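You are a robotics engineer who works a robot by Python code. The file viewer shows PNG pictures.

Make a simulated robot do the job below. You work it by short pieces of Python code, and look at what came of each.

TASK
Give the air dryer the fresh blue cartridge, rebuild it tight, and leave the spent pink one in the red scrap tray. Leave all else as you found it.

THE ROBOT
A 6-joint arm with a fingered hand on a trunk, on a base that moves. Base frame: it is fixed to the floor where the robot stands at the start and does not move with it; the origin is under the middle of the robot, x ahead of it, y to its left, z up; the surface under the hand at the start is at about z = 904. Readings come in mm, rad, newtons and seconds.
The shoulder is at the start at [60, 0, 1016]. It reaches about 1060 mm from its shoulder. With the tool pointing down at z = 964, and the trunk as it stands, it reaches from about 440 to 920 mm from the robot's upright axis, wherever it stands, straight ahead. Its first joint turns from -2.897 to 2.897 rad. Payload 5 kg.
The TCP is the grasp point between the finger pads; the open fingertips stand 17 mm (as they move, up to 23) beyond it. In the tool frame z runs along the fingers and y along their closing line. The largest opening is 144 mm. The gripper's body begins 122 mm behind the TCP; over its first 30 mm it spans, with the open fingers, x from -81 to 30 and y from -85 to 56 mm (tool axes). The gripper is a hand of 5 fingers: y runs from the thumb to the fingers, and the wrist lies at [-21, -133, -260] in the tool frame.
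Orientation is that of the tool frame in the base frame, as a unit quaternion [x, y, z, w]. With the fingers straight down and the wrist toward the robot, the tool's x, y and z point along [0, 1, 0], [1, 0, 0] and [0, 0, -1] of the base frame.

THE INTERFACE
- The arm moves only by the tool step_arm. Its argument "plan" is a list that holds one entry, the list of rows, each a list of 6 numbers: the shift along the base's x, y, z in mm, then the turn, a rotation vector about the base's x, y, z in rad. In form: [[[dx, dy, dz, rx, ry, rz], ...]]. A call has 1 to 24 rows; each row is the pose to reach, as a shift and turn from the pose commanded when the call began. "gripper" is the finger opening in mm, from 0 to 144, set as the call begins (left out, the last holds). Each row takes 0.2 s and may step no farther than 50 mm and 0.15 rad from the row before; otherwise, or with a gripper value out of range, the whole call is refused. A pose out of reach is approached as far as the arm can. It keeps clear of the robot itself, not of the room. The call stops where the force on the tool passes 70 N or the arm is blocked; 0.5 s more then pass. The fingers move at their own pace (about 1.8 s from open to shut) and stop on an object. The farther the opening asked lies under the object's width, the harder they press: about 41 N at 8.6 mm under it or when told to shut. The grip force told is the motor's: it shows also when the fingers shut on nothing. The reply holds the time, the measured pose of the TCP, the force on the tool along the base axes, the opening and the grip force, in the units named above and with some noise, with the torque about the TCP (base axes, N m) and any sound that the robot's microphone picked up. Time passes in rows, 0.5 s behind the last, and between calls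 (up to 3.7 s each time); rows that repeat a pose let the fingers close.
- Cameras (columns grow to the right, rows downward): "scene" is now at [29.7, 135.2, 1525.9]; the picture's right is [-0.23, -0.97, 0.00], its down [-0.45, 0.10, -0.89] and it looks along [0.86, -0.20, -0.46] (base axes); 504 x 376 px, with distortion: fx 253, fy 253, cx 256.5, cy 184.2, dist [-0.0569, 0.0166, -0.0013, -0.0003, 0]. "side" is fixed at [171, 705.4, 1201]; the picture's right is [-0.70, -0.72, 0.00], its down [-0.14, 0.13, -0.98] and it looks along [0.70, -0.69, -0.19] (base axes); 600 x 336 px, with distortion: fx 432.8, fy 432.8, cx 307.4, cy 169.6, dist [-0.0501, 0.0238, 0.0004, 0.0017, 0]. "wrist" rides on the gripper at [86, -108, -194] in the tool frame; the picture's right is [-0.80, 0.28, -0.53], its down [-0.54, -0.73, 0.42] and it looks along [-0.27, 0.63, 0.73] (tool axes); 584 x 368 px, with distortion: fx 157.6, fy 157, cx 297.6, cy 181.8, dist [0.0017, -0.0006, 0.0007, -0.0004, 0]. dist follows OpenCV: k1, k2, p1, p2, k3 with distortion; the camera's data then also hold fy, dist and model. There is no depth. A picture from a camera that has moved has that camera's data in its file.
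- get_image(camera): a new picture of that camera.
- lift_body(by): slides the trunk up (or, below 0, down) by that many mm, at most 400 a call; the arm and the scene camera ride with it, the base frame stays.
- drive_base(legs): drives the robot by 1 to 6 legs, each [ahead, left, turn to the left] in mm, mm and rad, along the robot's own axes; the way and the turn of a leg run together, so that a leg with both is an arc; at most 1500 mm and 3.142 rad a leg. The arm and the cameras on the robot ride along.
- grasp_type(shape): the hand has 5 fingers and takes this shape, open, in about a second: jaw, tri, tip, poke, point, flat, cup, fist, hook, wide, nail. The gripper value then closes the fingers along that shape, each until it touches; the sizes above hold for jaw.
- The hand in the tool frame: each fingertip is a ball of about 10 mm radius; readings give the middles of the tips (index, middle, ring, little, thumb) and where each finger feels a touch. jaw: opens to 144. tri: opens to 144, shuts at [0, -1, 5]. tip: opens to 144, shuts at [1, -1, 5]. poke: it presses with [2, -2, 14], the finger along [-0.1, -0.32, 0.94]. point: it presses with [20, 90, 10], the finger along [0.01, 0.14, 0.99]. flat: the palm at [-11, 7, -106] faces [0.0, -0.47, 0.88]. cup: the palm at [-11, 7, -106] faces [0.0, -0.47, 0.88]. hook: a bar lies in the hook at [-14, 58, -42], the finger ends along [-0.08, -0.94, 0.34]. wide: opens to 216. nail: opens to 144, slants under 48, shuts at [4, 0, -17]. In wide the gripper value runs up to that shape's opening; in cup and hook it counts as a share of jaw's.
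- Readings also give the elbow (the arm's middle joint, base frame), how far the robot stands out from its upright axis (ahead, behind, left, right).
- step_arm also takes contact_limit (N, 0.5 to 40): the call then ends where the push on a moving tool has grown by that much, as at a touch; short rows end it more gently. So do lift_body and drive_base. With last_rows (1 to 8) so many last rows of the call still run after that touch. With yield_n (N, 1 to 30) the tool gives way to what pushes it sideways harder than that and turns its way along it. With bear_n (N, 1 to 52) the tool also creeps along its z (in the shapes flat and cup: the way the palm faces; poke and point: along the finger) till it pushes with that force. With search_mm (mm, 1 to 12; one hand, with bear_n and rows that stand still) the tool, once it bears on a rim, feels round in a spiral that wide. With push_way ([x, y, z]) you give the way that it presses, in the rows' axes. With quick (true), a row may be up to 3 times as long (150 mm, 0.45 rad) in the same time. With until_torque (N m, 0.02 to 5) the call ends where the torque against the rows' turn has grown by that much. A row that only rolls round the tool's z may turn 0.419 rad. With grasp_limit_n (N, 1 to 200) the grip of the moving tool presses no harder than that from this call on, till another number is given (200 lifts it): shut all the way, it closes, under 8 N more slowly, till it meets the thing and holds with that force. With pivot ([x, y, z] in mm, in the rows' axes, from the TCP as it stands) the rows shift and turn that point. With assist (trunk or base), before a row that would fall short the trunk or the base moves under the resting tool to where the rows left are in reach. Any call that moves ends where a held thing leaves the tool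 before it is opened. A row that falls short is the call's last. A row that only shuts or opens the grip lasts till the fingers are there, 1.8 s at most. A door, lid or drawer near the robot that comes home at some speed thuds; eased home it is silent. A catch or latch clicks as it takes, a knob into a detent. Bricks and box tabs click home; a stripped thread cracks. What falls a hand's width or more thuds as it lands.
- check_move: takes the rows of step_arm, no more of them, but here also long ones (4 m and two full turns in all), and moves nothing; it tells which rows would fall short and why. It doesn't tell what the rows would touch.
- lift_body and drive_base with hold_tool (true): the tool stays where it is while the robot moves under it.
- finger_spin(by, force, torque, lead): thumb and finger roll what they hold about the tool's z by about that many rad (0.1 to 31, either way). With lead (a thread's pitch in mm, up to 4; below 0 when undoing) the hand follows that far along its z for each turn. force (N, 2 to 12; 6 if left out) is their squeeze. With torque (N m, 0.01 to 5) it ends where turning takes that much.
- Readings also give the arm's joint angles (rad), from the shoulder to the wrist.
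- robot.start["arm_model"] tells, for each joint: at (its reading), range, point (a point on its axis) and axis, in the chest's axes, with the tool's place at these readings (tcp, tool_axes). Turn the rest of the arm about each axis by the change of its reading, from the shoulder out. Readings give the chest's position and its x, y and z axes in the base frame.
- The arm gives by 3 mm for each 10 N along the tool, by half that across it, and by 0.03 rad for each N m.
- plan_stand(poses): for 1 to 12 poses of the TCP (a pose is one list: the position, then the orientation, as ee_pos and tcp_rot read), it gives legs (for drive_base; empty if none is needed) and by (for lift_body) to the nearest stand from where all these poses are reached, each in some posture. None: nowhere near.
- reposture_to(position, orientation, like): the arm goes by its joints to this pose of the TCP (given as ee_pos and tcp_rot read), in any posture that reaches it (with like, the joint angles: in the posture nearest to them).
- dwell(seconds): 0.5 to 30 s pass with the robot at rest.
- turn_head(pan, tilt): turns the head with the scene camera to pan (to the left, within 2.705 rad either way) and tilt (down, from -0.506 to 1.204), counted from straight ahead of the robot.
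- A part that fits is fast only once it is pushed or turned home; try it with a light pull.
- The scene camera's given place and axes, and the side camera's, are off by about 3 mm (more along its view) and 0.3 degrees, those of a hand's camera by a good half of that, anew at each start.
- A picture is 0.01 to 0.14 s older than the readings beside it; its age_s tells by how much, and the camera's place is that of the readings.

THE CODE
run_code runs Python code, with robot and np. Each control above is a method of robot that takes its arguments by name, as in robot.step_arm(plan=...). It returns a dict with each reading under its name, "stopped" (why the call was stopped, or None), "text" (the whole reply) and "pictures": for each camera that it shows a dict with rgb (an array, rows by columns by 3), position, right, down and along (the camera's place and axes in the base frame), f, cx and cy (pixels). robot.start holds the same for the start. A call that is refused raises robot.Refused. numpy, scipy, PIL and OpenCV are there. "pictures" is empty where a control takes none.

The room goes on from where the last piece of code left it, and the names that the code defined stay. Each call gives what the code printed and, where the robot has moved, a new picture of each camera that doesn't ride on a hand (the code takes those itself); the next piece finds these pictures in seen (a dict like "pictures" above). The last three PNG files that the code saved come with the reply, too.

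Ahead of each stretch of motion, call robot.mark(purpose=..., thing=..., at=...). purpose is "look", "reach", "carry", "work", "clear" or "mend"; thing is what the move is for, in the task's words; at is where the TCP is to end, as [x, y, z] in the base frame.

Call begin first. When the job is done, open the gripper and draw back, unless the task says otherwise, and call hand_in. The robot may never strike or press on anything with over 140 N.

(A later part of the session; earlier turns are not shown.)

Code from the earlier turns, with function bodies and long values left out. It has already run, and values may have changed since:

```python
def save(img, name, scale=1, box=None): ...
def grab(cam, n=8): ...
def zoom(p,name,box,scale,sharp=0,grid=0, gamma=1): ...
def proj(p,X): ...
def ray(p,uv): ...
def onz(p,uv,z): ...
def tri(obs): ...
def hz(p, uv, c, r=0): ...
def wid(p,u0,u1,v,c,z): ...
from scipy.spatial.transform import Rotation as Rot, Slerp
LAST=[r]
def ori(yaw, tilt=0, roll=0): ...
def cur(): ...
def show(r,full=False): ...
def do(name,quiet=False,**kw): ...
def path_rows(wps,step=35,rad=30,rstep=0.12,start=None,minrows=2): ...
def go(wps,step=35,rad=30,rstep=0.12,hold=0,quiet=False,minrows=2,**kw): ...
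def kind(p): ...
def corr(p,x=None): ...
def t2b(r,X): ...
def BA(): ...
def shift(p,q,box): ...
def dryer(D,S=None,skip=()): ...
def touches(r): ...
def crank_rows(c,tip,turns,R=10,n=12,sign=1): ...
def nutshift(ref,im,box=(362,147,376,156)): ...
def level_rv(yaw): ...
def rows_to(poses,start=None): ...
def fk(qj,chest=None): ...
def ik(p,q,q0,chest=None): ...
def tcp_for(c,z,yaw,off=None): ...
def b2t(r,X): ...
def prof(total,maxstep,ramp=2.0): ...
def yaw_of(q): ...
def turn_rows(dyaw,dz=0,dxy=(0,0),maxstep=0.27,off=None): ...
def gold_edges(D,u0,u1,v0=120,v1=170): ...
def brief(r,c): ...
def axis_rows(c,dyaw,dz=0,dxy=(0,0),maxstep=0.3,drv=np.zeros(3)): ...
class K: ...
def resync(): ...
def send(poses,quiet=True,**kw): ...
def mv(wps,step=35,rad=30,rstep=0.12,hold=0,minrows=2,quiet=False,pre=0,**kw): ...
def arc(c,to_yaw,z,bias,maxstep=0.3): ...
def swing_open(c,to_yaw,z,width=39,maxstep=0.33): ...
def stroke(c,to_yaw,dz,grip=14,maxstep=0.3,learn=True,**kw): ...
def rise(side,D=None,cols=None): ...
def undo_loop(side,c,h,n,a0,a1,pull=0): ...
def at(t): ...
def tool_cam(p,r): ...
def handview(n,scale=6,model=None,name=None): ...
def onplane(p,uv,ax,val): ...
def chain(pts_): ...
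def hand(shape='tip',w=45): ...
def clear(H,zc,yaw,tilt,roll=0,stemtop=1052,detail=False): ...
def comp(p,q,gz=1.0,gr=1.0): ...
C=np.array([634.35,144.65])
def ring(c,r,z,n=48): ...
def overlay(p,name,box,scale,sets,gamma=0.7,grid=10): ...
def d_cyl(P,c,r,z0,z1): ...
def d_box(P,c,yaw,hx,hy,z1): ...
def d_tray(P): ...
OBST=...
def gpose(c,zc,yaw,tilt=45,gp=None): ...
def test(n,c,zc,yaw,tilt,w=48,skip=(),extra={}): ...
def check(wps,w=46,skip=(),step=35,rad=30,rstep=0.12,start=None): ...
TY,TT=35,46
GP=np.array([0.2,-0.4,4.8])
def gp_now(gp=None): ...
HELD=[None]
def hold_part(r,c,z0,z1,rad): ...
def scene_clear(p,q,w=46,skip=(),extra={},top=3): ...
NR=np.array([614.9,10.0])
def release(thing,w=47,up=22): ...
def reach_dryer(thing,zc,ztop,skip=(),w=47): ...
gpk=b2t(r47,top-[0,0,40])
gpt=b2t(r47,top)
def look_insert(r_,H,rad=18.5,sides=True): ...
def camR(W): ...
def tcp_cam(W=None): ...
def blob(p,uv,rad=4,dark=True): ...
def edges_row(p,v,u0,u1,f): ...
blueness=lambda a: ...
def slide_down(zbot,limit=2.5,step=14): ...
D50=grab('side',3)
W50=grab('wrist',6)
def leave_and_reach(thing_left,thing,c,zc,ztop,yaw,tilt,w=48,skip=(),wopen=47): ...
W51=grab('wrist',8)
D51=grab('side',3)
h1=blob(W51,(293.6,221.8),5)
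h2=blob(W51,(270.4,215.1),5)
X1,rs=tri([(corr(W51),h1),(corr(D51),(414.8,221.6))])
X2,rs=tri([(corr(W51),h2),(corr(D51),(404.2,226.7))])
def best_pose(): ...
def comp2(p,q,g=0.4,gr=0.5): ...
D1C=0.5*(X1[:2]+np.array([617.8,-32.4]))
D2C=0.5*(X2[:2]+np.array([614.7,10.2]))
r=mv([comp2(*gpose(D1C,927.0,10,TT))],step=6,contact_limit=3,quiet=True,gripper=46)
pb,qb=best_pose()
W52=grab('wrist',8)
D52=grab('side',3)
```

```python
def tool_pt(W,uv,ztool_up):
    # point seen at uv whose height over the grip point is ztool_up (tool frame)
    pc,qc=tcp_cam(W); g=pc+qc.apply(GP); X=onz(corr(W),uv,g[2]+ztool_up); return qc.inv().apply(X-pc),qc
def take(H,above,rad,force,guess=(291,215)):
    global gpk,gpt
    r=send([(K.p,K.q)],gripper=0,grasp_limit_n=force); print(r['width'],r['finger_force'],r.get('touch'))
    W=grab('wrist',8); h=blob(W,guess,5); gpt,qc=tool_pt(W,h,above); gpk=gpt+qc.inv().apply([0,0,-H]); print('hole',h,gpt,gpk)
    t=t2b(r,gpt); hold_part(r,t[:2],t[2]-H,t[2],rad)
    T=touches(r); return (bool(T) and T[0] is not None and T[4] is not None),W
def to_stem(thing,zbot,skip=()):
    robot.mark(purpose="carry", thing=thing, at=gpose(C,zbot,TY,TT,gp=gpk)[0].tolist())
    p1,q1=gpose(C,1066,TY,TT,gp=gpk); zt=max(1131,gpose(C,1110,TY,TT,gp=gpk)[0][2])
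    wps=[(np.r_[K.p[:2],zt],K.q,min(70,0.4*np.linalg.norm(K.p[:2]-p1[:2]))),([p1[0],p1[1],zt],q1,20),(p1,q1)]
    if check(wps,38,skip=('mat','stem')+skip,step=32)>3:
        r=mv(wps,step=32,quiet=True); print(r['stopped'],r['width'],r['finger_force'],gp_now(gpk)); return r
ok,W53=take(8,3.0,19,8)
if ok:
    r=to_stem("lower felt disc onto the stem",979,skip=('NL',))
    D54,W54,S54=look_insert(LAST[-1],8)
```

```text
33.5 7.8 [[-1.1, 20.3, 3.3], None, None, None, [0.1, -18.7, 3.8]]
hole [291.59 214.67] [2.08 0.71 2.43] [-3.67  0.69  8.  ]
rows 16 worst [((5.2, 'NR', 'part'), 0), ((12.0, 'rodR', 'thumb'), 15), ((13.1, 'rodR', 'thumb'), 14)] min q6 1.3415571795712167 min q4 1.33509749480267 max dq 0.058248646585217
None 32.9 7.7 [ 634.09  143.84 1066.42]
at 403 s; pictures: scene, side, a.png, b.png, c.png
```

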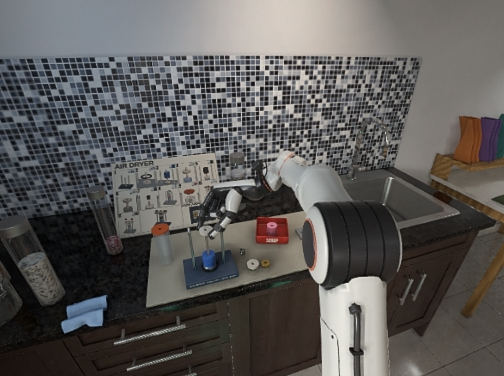

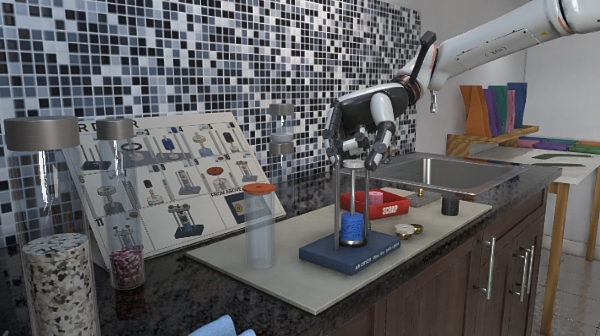

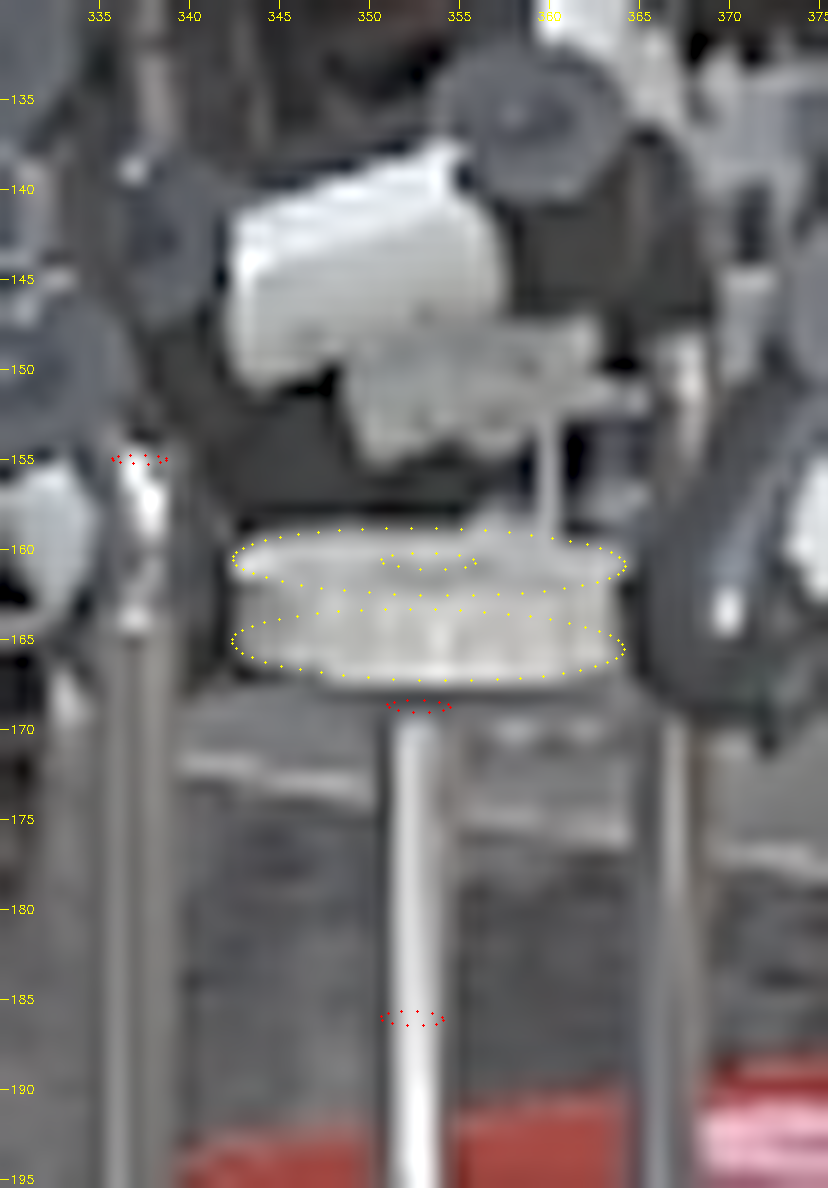

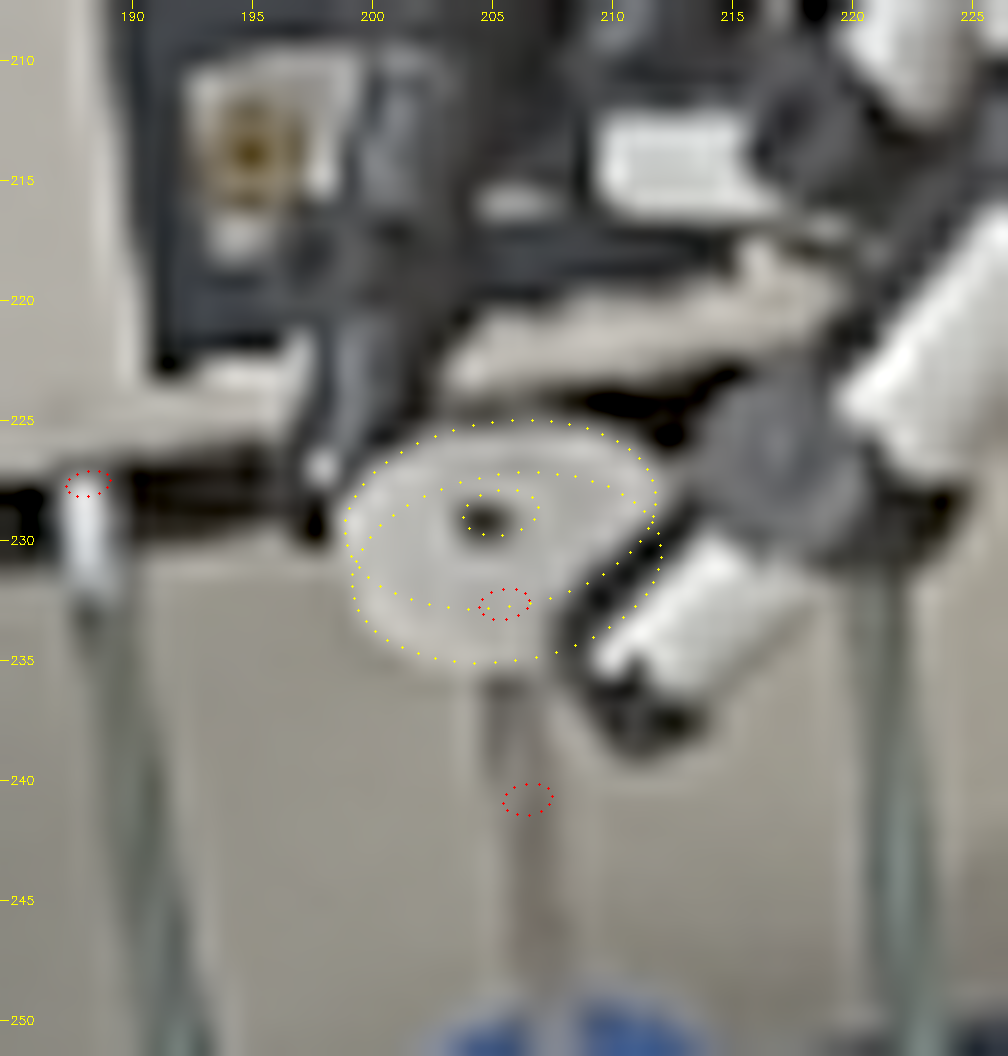

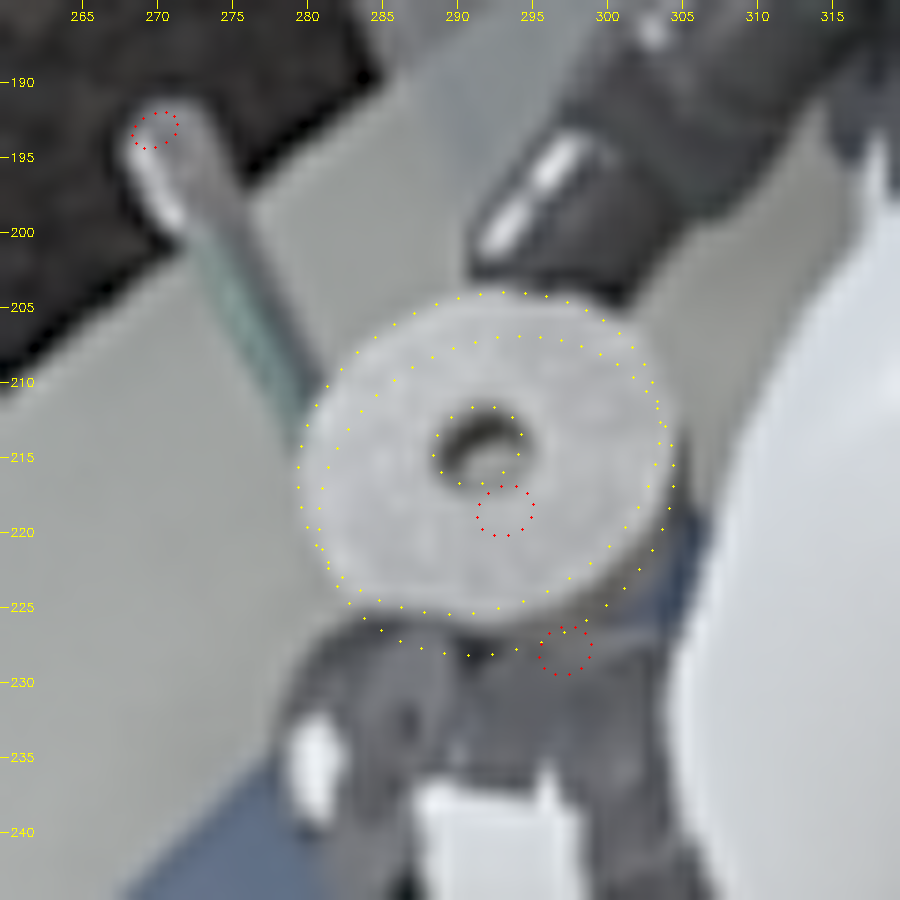

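```python
d=np.array([0.8,0.0])
r=send([(K.p+[*d,-z],K.q) for z in (2,4,6,8,10,12,15,19)],contact_limit=1.8); print(r['stopped'],r['ft_force'],gp_now(gpk))
W55=grab('wrist',6); D55=grab('side',3)
overlay(W55,'c.png',(260,185,320,245),12,[],grid=5)
overlay(D55,'a.png',(330,140,376,196),14,[],grid=5)
```

```text
None [-0.2, 1.2, 0.0] [ 634.81  143.22 1046.71]
at 405 s; pictures: scene, side, c.png, a.png
```

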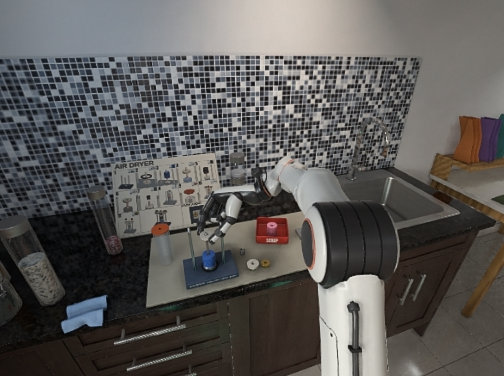

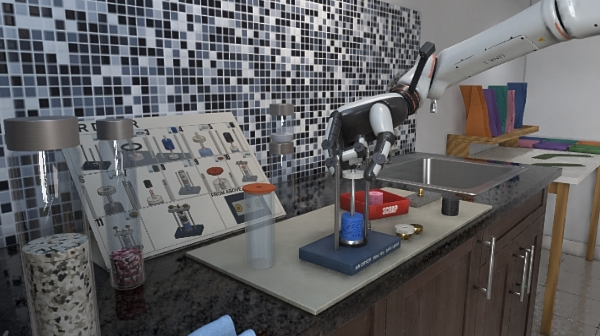

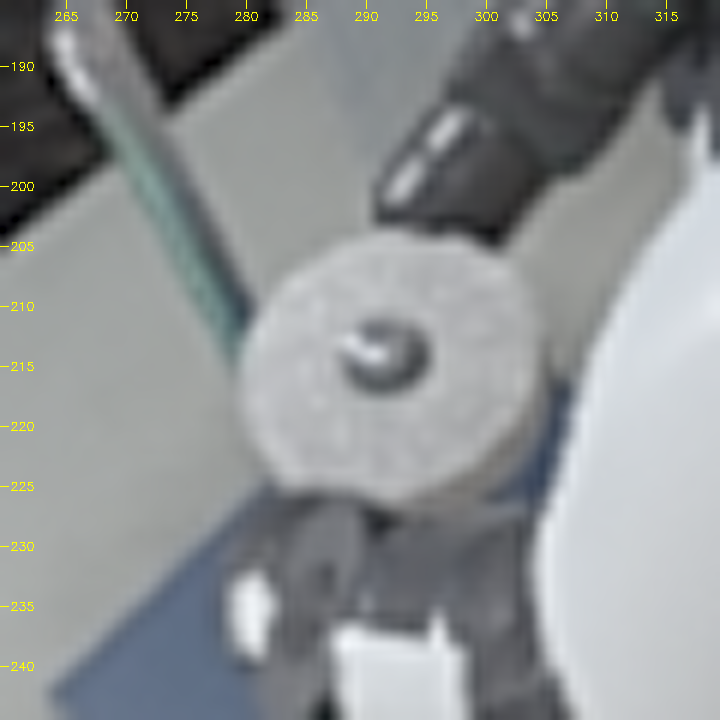

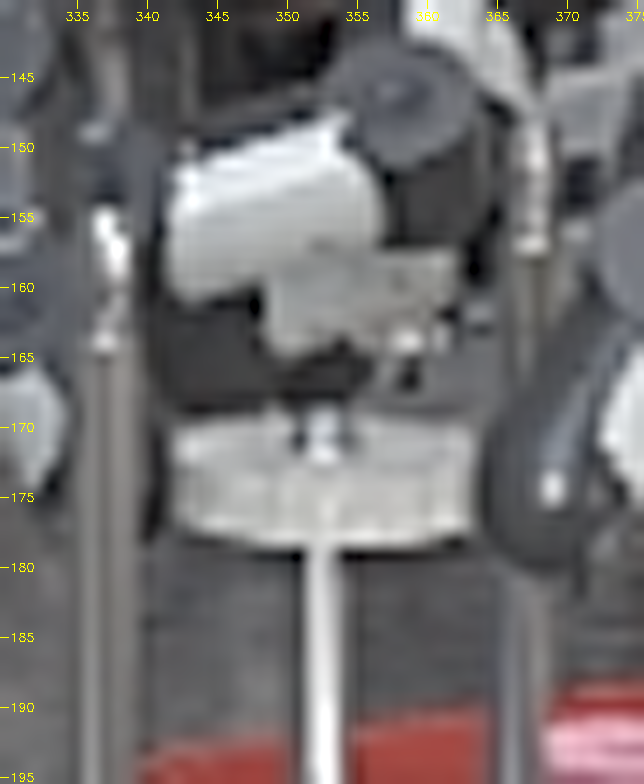

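```python
r=slide_down(979,limit=2)
D56=grab('side',3); overlay(D56,'b.png',(315,180,395,255),10,[(ring(C,18.5,z),(255,255,0)) for z in (978.5,986.5)],grid=5)
if r['stopped'] and abs(gp_now(gpk)[2]-979)<3:
    DK=np.array([632.7,-205.6])
    r=leave_and_reach("lower felt disc","dark cartridge",DK,939.5,948,5,TT,skip=('dark','mat'))
    W57=grab('wrist',8); D57=grab('side',3); S57=grab('scene',3)
    overlay(W57,'c.png',(260,190,325,255),12,[(ring(DK,18,947.5),(255,255,0))],grid=5)
    overlay(D57,'a.png',(330,150,490,255),8,[(ring(DK,18,947.5),(255,255,0))],grid=10)
```

```text
None [-0.4, 0.0, 0.0] [635.81 144.82 988.21]
stopped in row 6: the force on the tool changed by as much as was asked; the commanded pose now lies on the row's line, as far along as the tool got [0.6, 0.7, 1.1] [635.31 144.22 978.61]
rows 21 worst [((11.6, 'rodR', 'mid'), 0), ((11.6, 'rodR', 'mid'), 1), ((11.8, 'rodR', 'mid'), 2)] min q6 1.5686814780349905 min q4 1.2154345245872882 max dq 0.059619008456707645
None [ 631.68 -206.07  962.9 ]
at 416 s; pictures: scene, side, b.png, c.png, a.png
```

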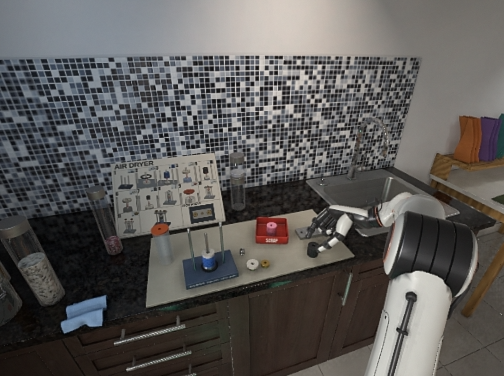

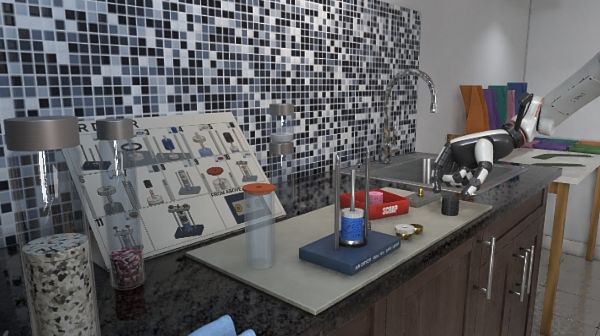

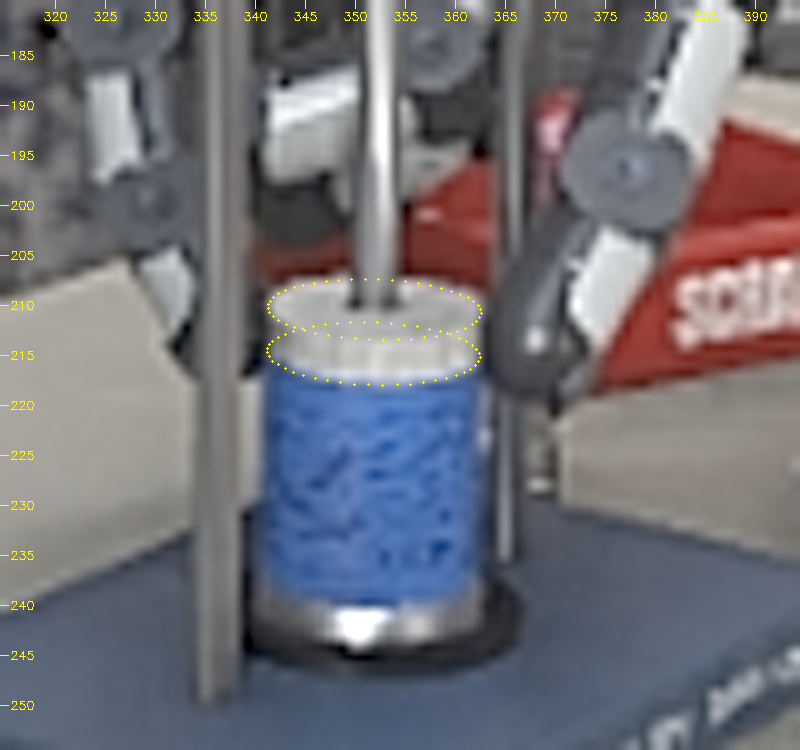

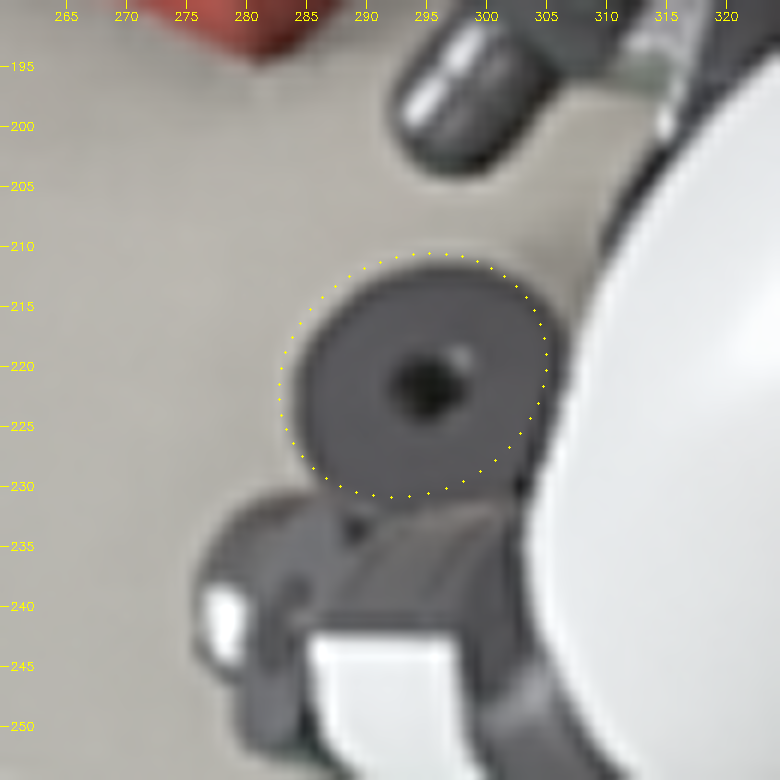

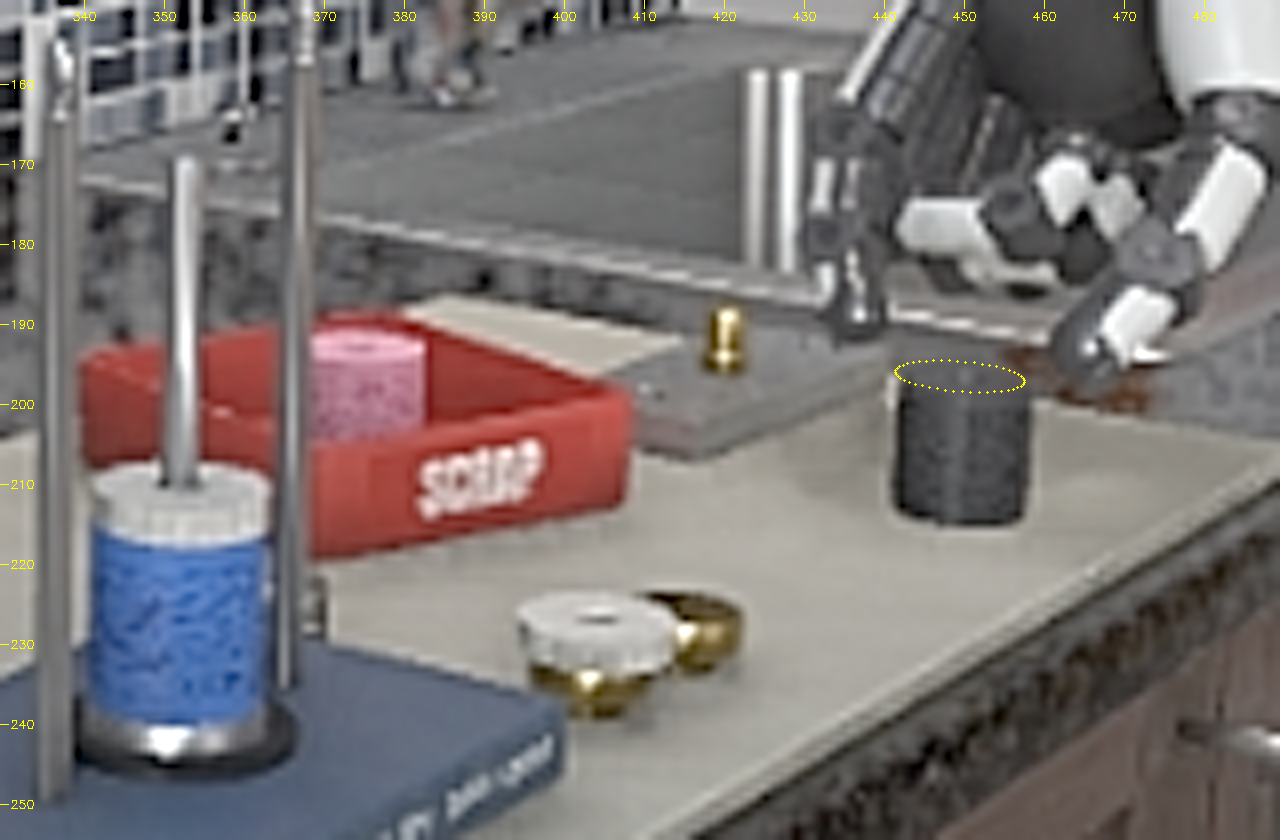

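```python
h=blob(W57,(295.2,221.7),5); X=onz(corr(W57),h,946.7); print(X,best_pose()[0]-K.p)
DK2=0.6*X[:2]+0.4*DK
r=mv([comp2(*gpose(DK2,938.7,5,TT))],step=7,contact_limit=3,quiet=True,gripper=45)
pb,qb=best_pose(); print(r['stopped'],pb+qb.apply(GP),DK2,r.get('touch'))
above=946.9-(pb+qb.apply(GP))[2]; print(above)
ok,W58=take(40,above,18,10,guess=(290.5,213.3))
del OBST['dark']
if ok:
    r=to_stem("dark cartridge onto the stem",987)
    D59,W59,S59=look_insert(LAST[-1],40,rad=18)
```

```text
[ 630.82 -208.51  946.7 ] [-1.4  -0.53 -0.39]
None [ 632.04 -207.45  937.96] [ 631.57 -207.34] None
8.943653356843015
33.2 9.8 [[-0.8, 19.0, 3.3], None, None, None, [0.2, -20.1, 2.7]]
hole [290.48 213.66] [ 6.12 -1.24 -1.94] [-22.6   -1.22  25.9 ]
rows 21 worst [((19.8, 'rodR', 'part'), 16), ((20.8, 'rodR', 'part'), 15), ((21.1, 'rodR', 'thumb'), 20)] min q6 1.5759374950710592 min q4 1.1869933912437902 max dq 0.055266987998241646
None 33.3 9.7 [ 633.22  142.8  1065.14]
at 424 s; pictures: scene, side, a.png, b.png, c.png
```

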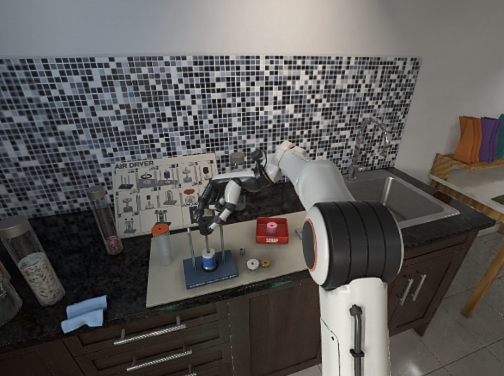

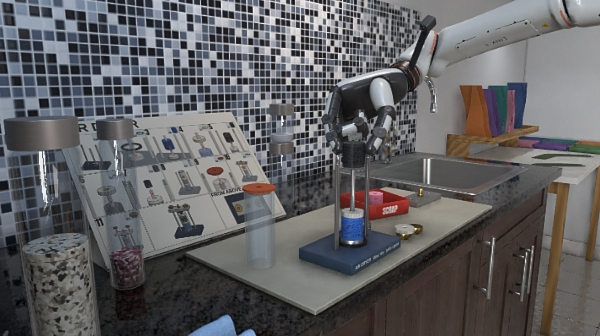

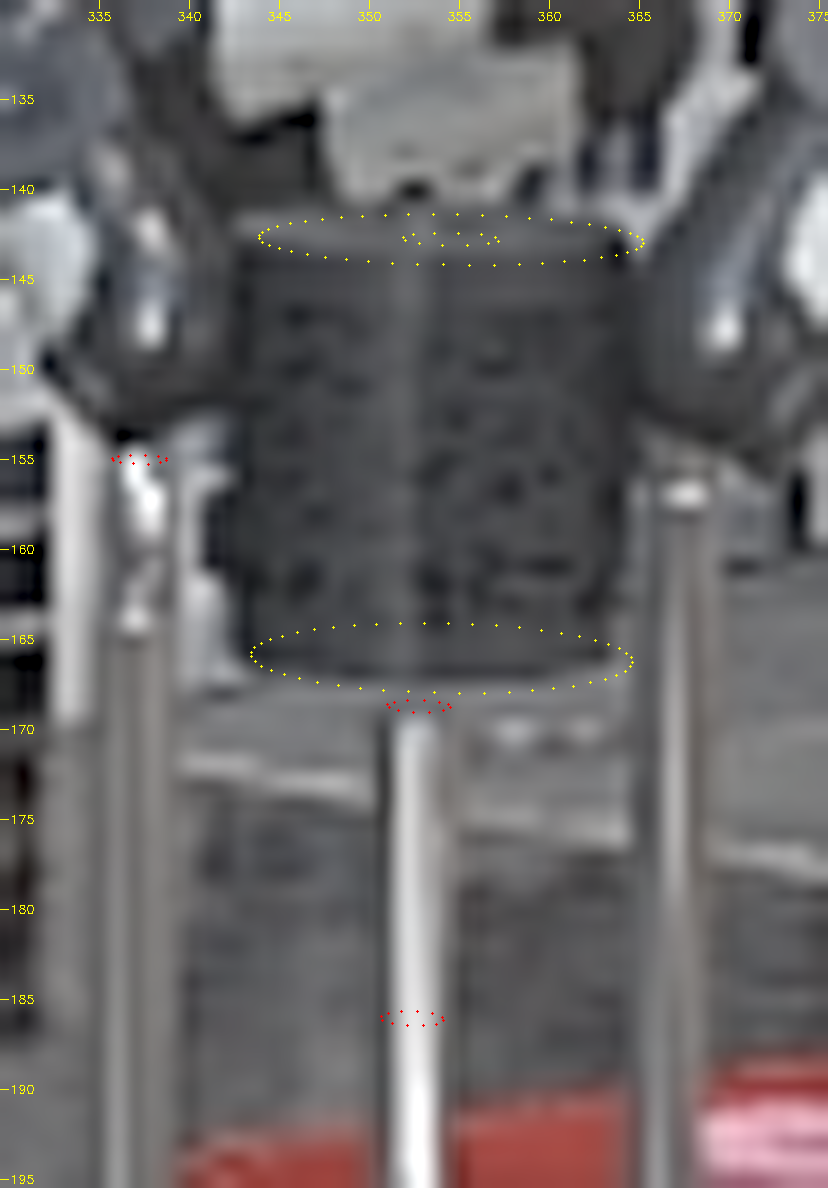

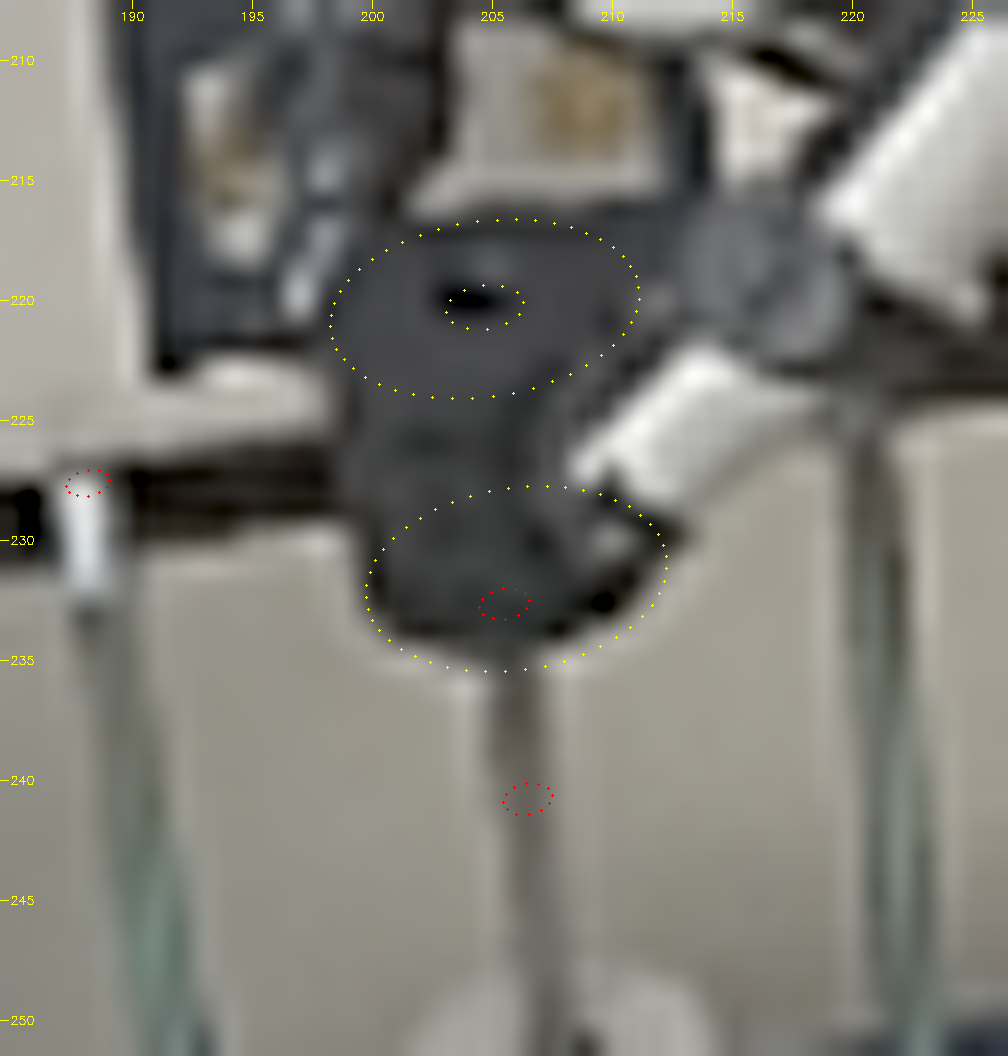

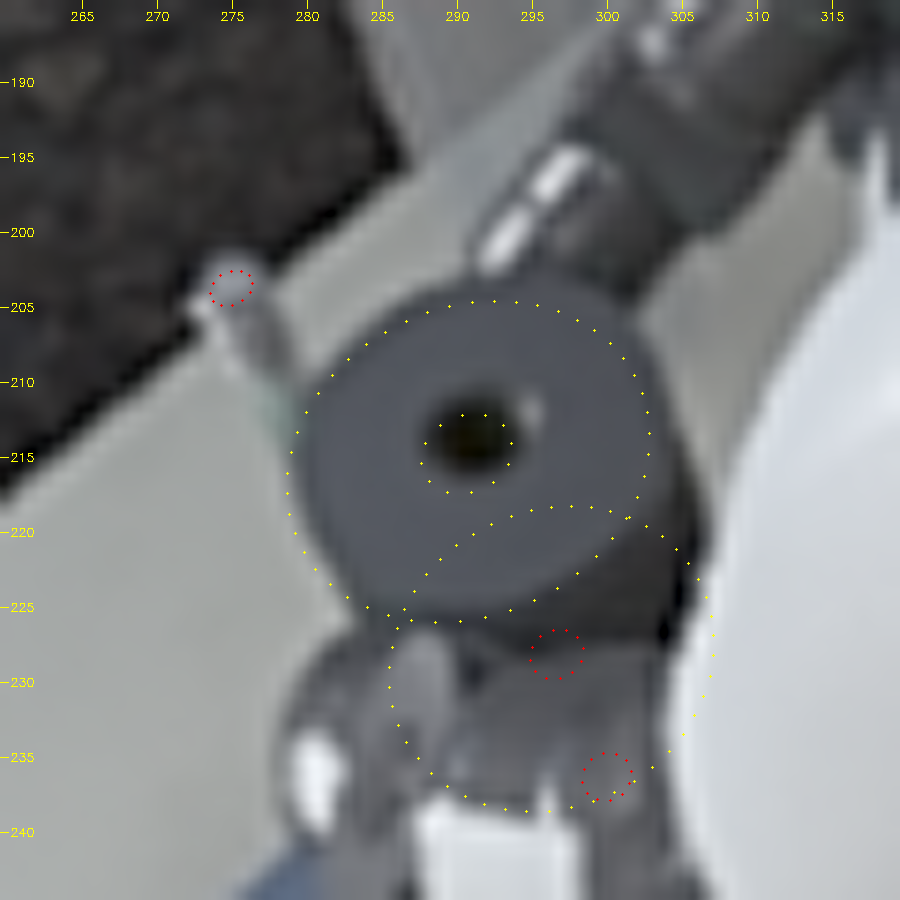

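```python
d=np.array([0.8,0.4])
r=send([(K.p+[*d,-z],K.q) for z in (2,4,6,8,10,12,15,19,23)],contact_limit=2); print(r['stopped'],r['ft_force'],gp_now(gpk))
D60=grab('side',3); W60=grab('wrist',6); S60=grab('scene',3)
a=overlay(D60,'b.png',(330,140,376,196),12,[],grid=5)
hh=blob(W60,(290.7,213.6),5); print(hh)
overlay(S60,'c.png',(185,208,227,252),16,[],grid=5)
```

```text
None [-1.1, 0.3, 0.6] [ 635.19  143.69 1041.64]
[291.2  213.66]
at 426 s; pictures: scene, side, b.png, c.png
```

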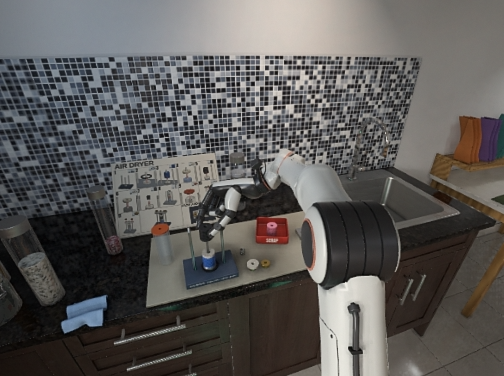

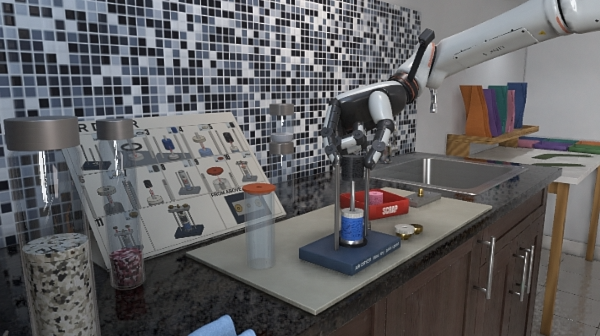

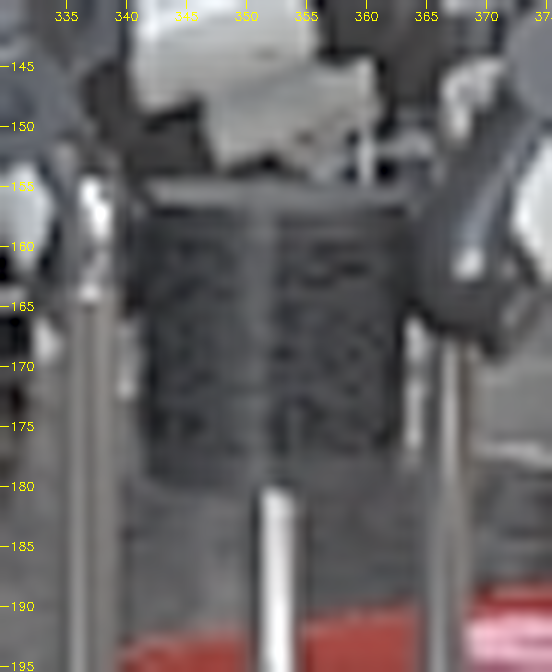

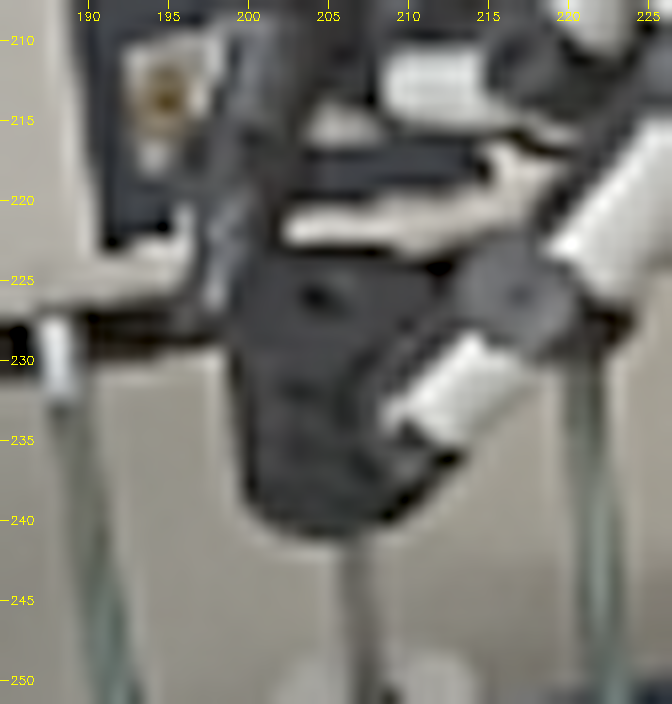

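```python
def slide_down(zbot,limit=2.5,step=14,dxy=(0,0)):
    dz=gp_now(gpk)[2]-(zbot+9)
    if dz>3:
        r=mv([(K.p+[*dxy,-dz],K.q)],step=step,quiet=True); print(r['stopped'],r['ft_force'],gp_now(gpk))
    dz=gp_now(gpk)[2]-zbot
    r=send([(K.p+[0,0,-z],K.q) for z in np.linspace(2.5,dz+5,6)],contact_limit=limit); print(r['stopped'],r['ft_force'],gp_now(gpk))
    return r
r=slide_down(987,dxy=(-0.5,-0.4))
D61=grab('side',3); overlay(D61,'b.png',(315,160,395,255),9,[(ring(C,18.5,z),(255,255,0)) for z in (986.5,1026.5)],grid=5)
if r['stopped'] and abs(gp_now(gpk)[2]-987)<3:
    r=leave_and_reach("dark cartridge","upper felt disc",D2C,927.0,930,18,TT,skip=('NR','mat'))
    W62=grab('wrist',8); D62=grab('side',3)
    h=blob(W62,proj(corr(W62),np.r_[D2C,929.5])[0],5); X,rs=tri([(corr(W62),h),(corr(D62),(404.2,226.7))]); print(h,X,rs,D2C)
    D2C=0.5*(X[:2]+D2C)
    r=mv([comp2(*gpose(D2C,926.8,18,TT))],step=6,contact_limit=3,quiet=True,gripper=46)
    pb,qb=best_pose(); print(r['stopped'],pb+qb.apply(GP),D2C,r.get('touch'))
    W63=grab('wrist',8); D63=grab('side',3)
    overlay(W63,'c.png',(260,185,320,245),12,[],grid=5)
    overlay(D63,'a.png',(375,195,440,245),14,[],grid=5)
```

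```text
None [-0.6, 1.1, -0.4] [634.72 143.94 997.45]
stopped in row 6: the force on the tool changed by as much as was asked; the commanded pose now lies on the row's line, as far along as the tool got [-0.2, 1.1, 1.8] [633.44 143.54 987.04]
rows 15 worst [((11.2, 'rodR', 'mid'), 0), ((11.4, 'rodR', 'mid'), 1), ((18.8, 'NL', 'thumb'), 14)] min q6 1.4189731508535266 min q4 1.3259303306664347 max dq 0.06144795379439327
None [614.91  10.3  943.72]
[293.45 222.2 ] [614.47   7.86 929.05] [array([ 0.  , -0.01]), array([0.01, 0.  ])] [614.4    9.14]
None [615.08   7.49 927.89] [614.44   8.5 ] None
at 436 s; pictures: scene, side, b.png, c.png, a.png
```

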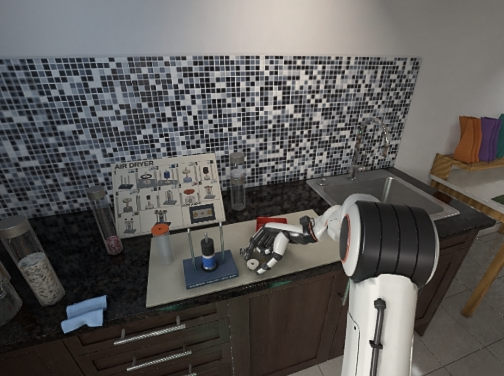

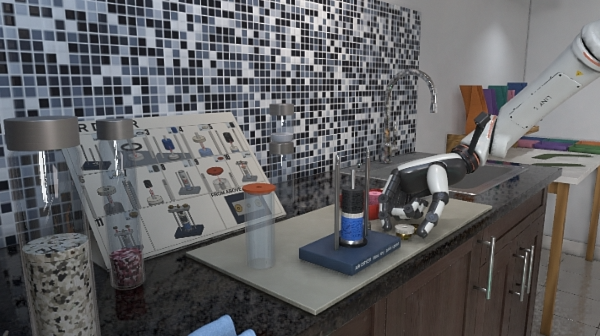

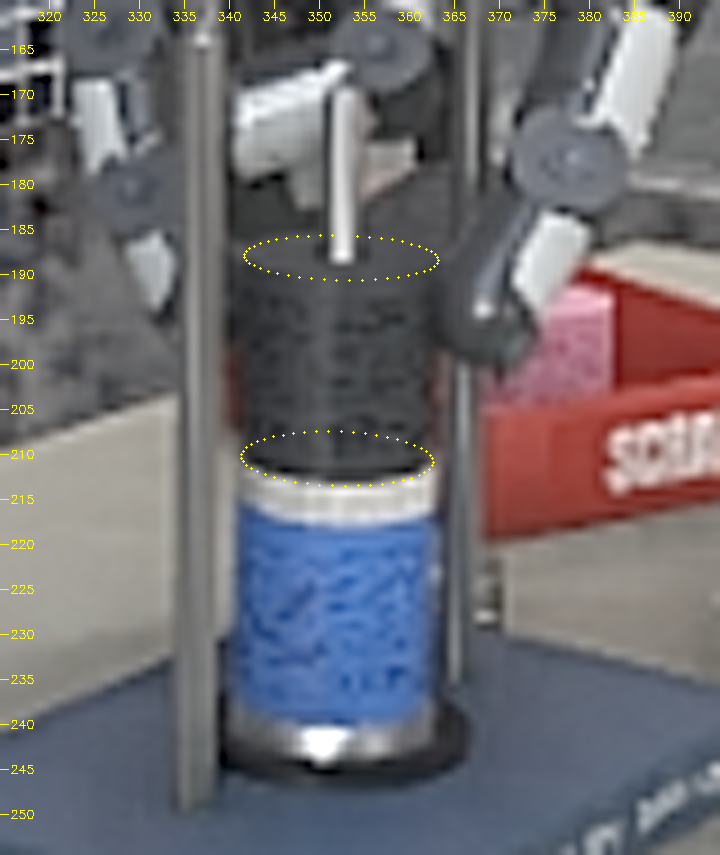

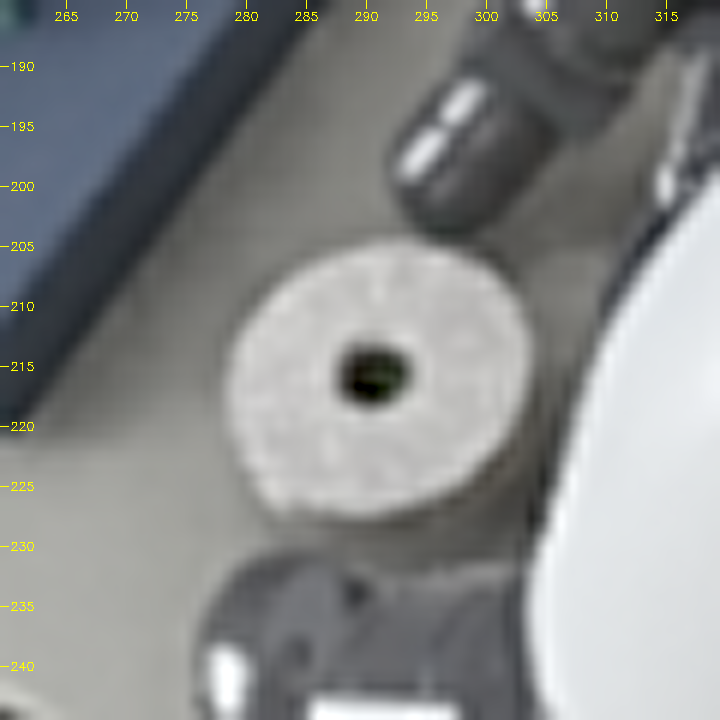

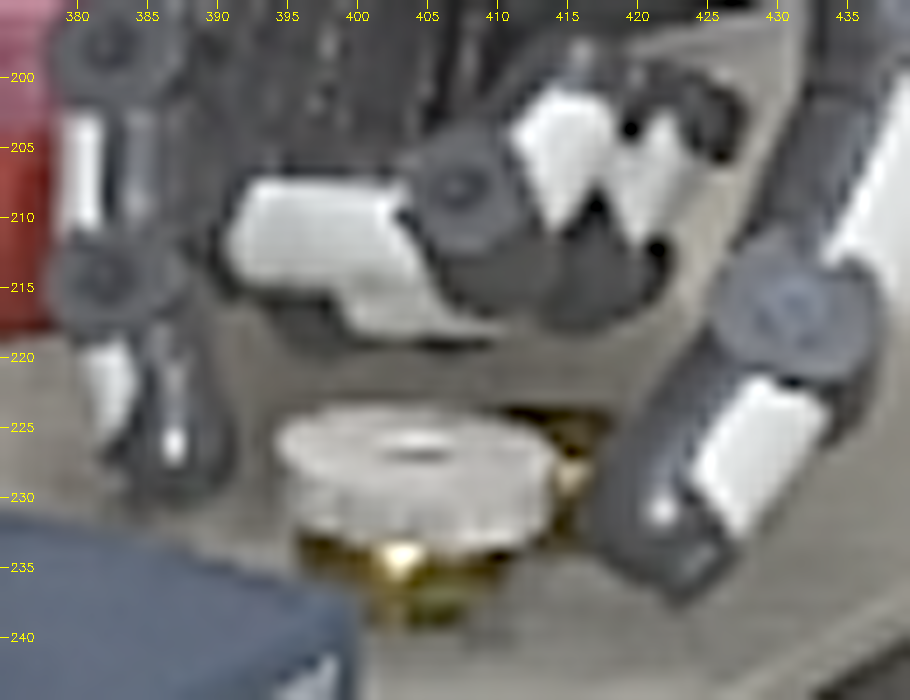

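```python
ok,W64=take(8,2.5,19,8,guess=(291,215.7))
if ok:
    r=to_stem("upper felt disc onto the stem",1027,skip=('NR','NL'))
    D65,W65,S65=look_insert(LAST[-1],8)
```

```text
35.3 7.7 [[-0.8, 18.8, 4.0], None, None, None, [0.9, -19.7, 4.6]]
hole [290.56 216.3 ] [ 2.33 -1.97  3.41] [-3.43 -1.98  8.96]
rows 15 worst [((9.5, 'rodR', 'thumb'), 14), ((10.7, 'rodR', 'thumb'), 13), ((16.9, 'rodR', 'thumb'), 12)] min q6 1.4044378482430453 min q4 1.3241840418707087 max dq 0.06066053395881843
None 33.7 8.1 [ 635.35  144.65 1064.93]
at 441 s; pictures: scene, side, a.png, b.png, c.png
```

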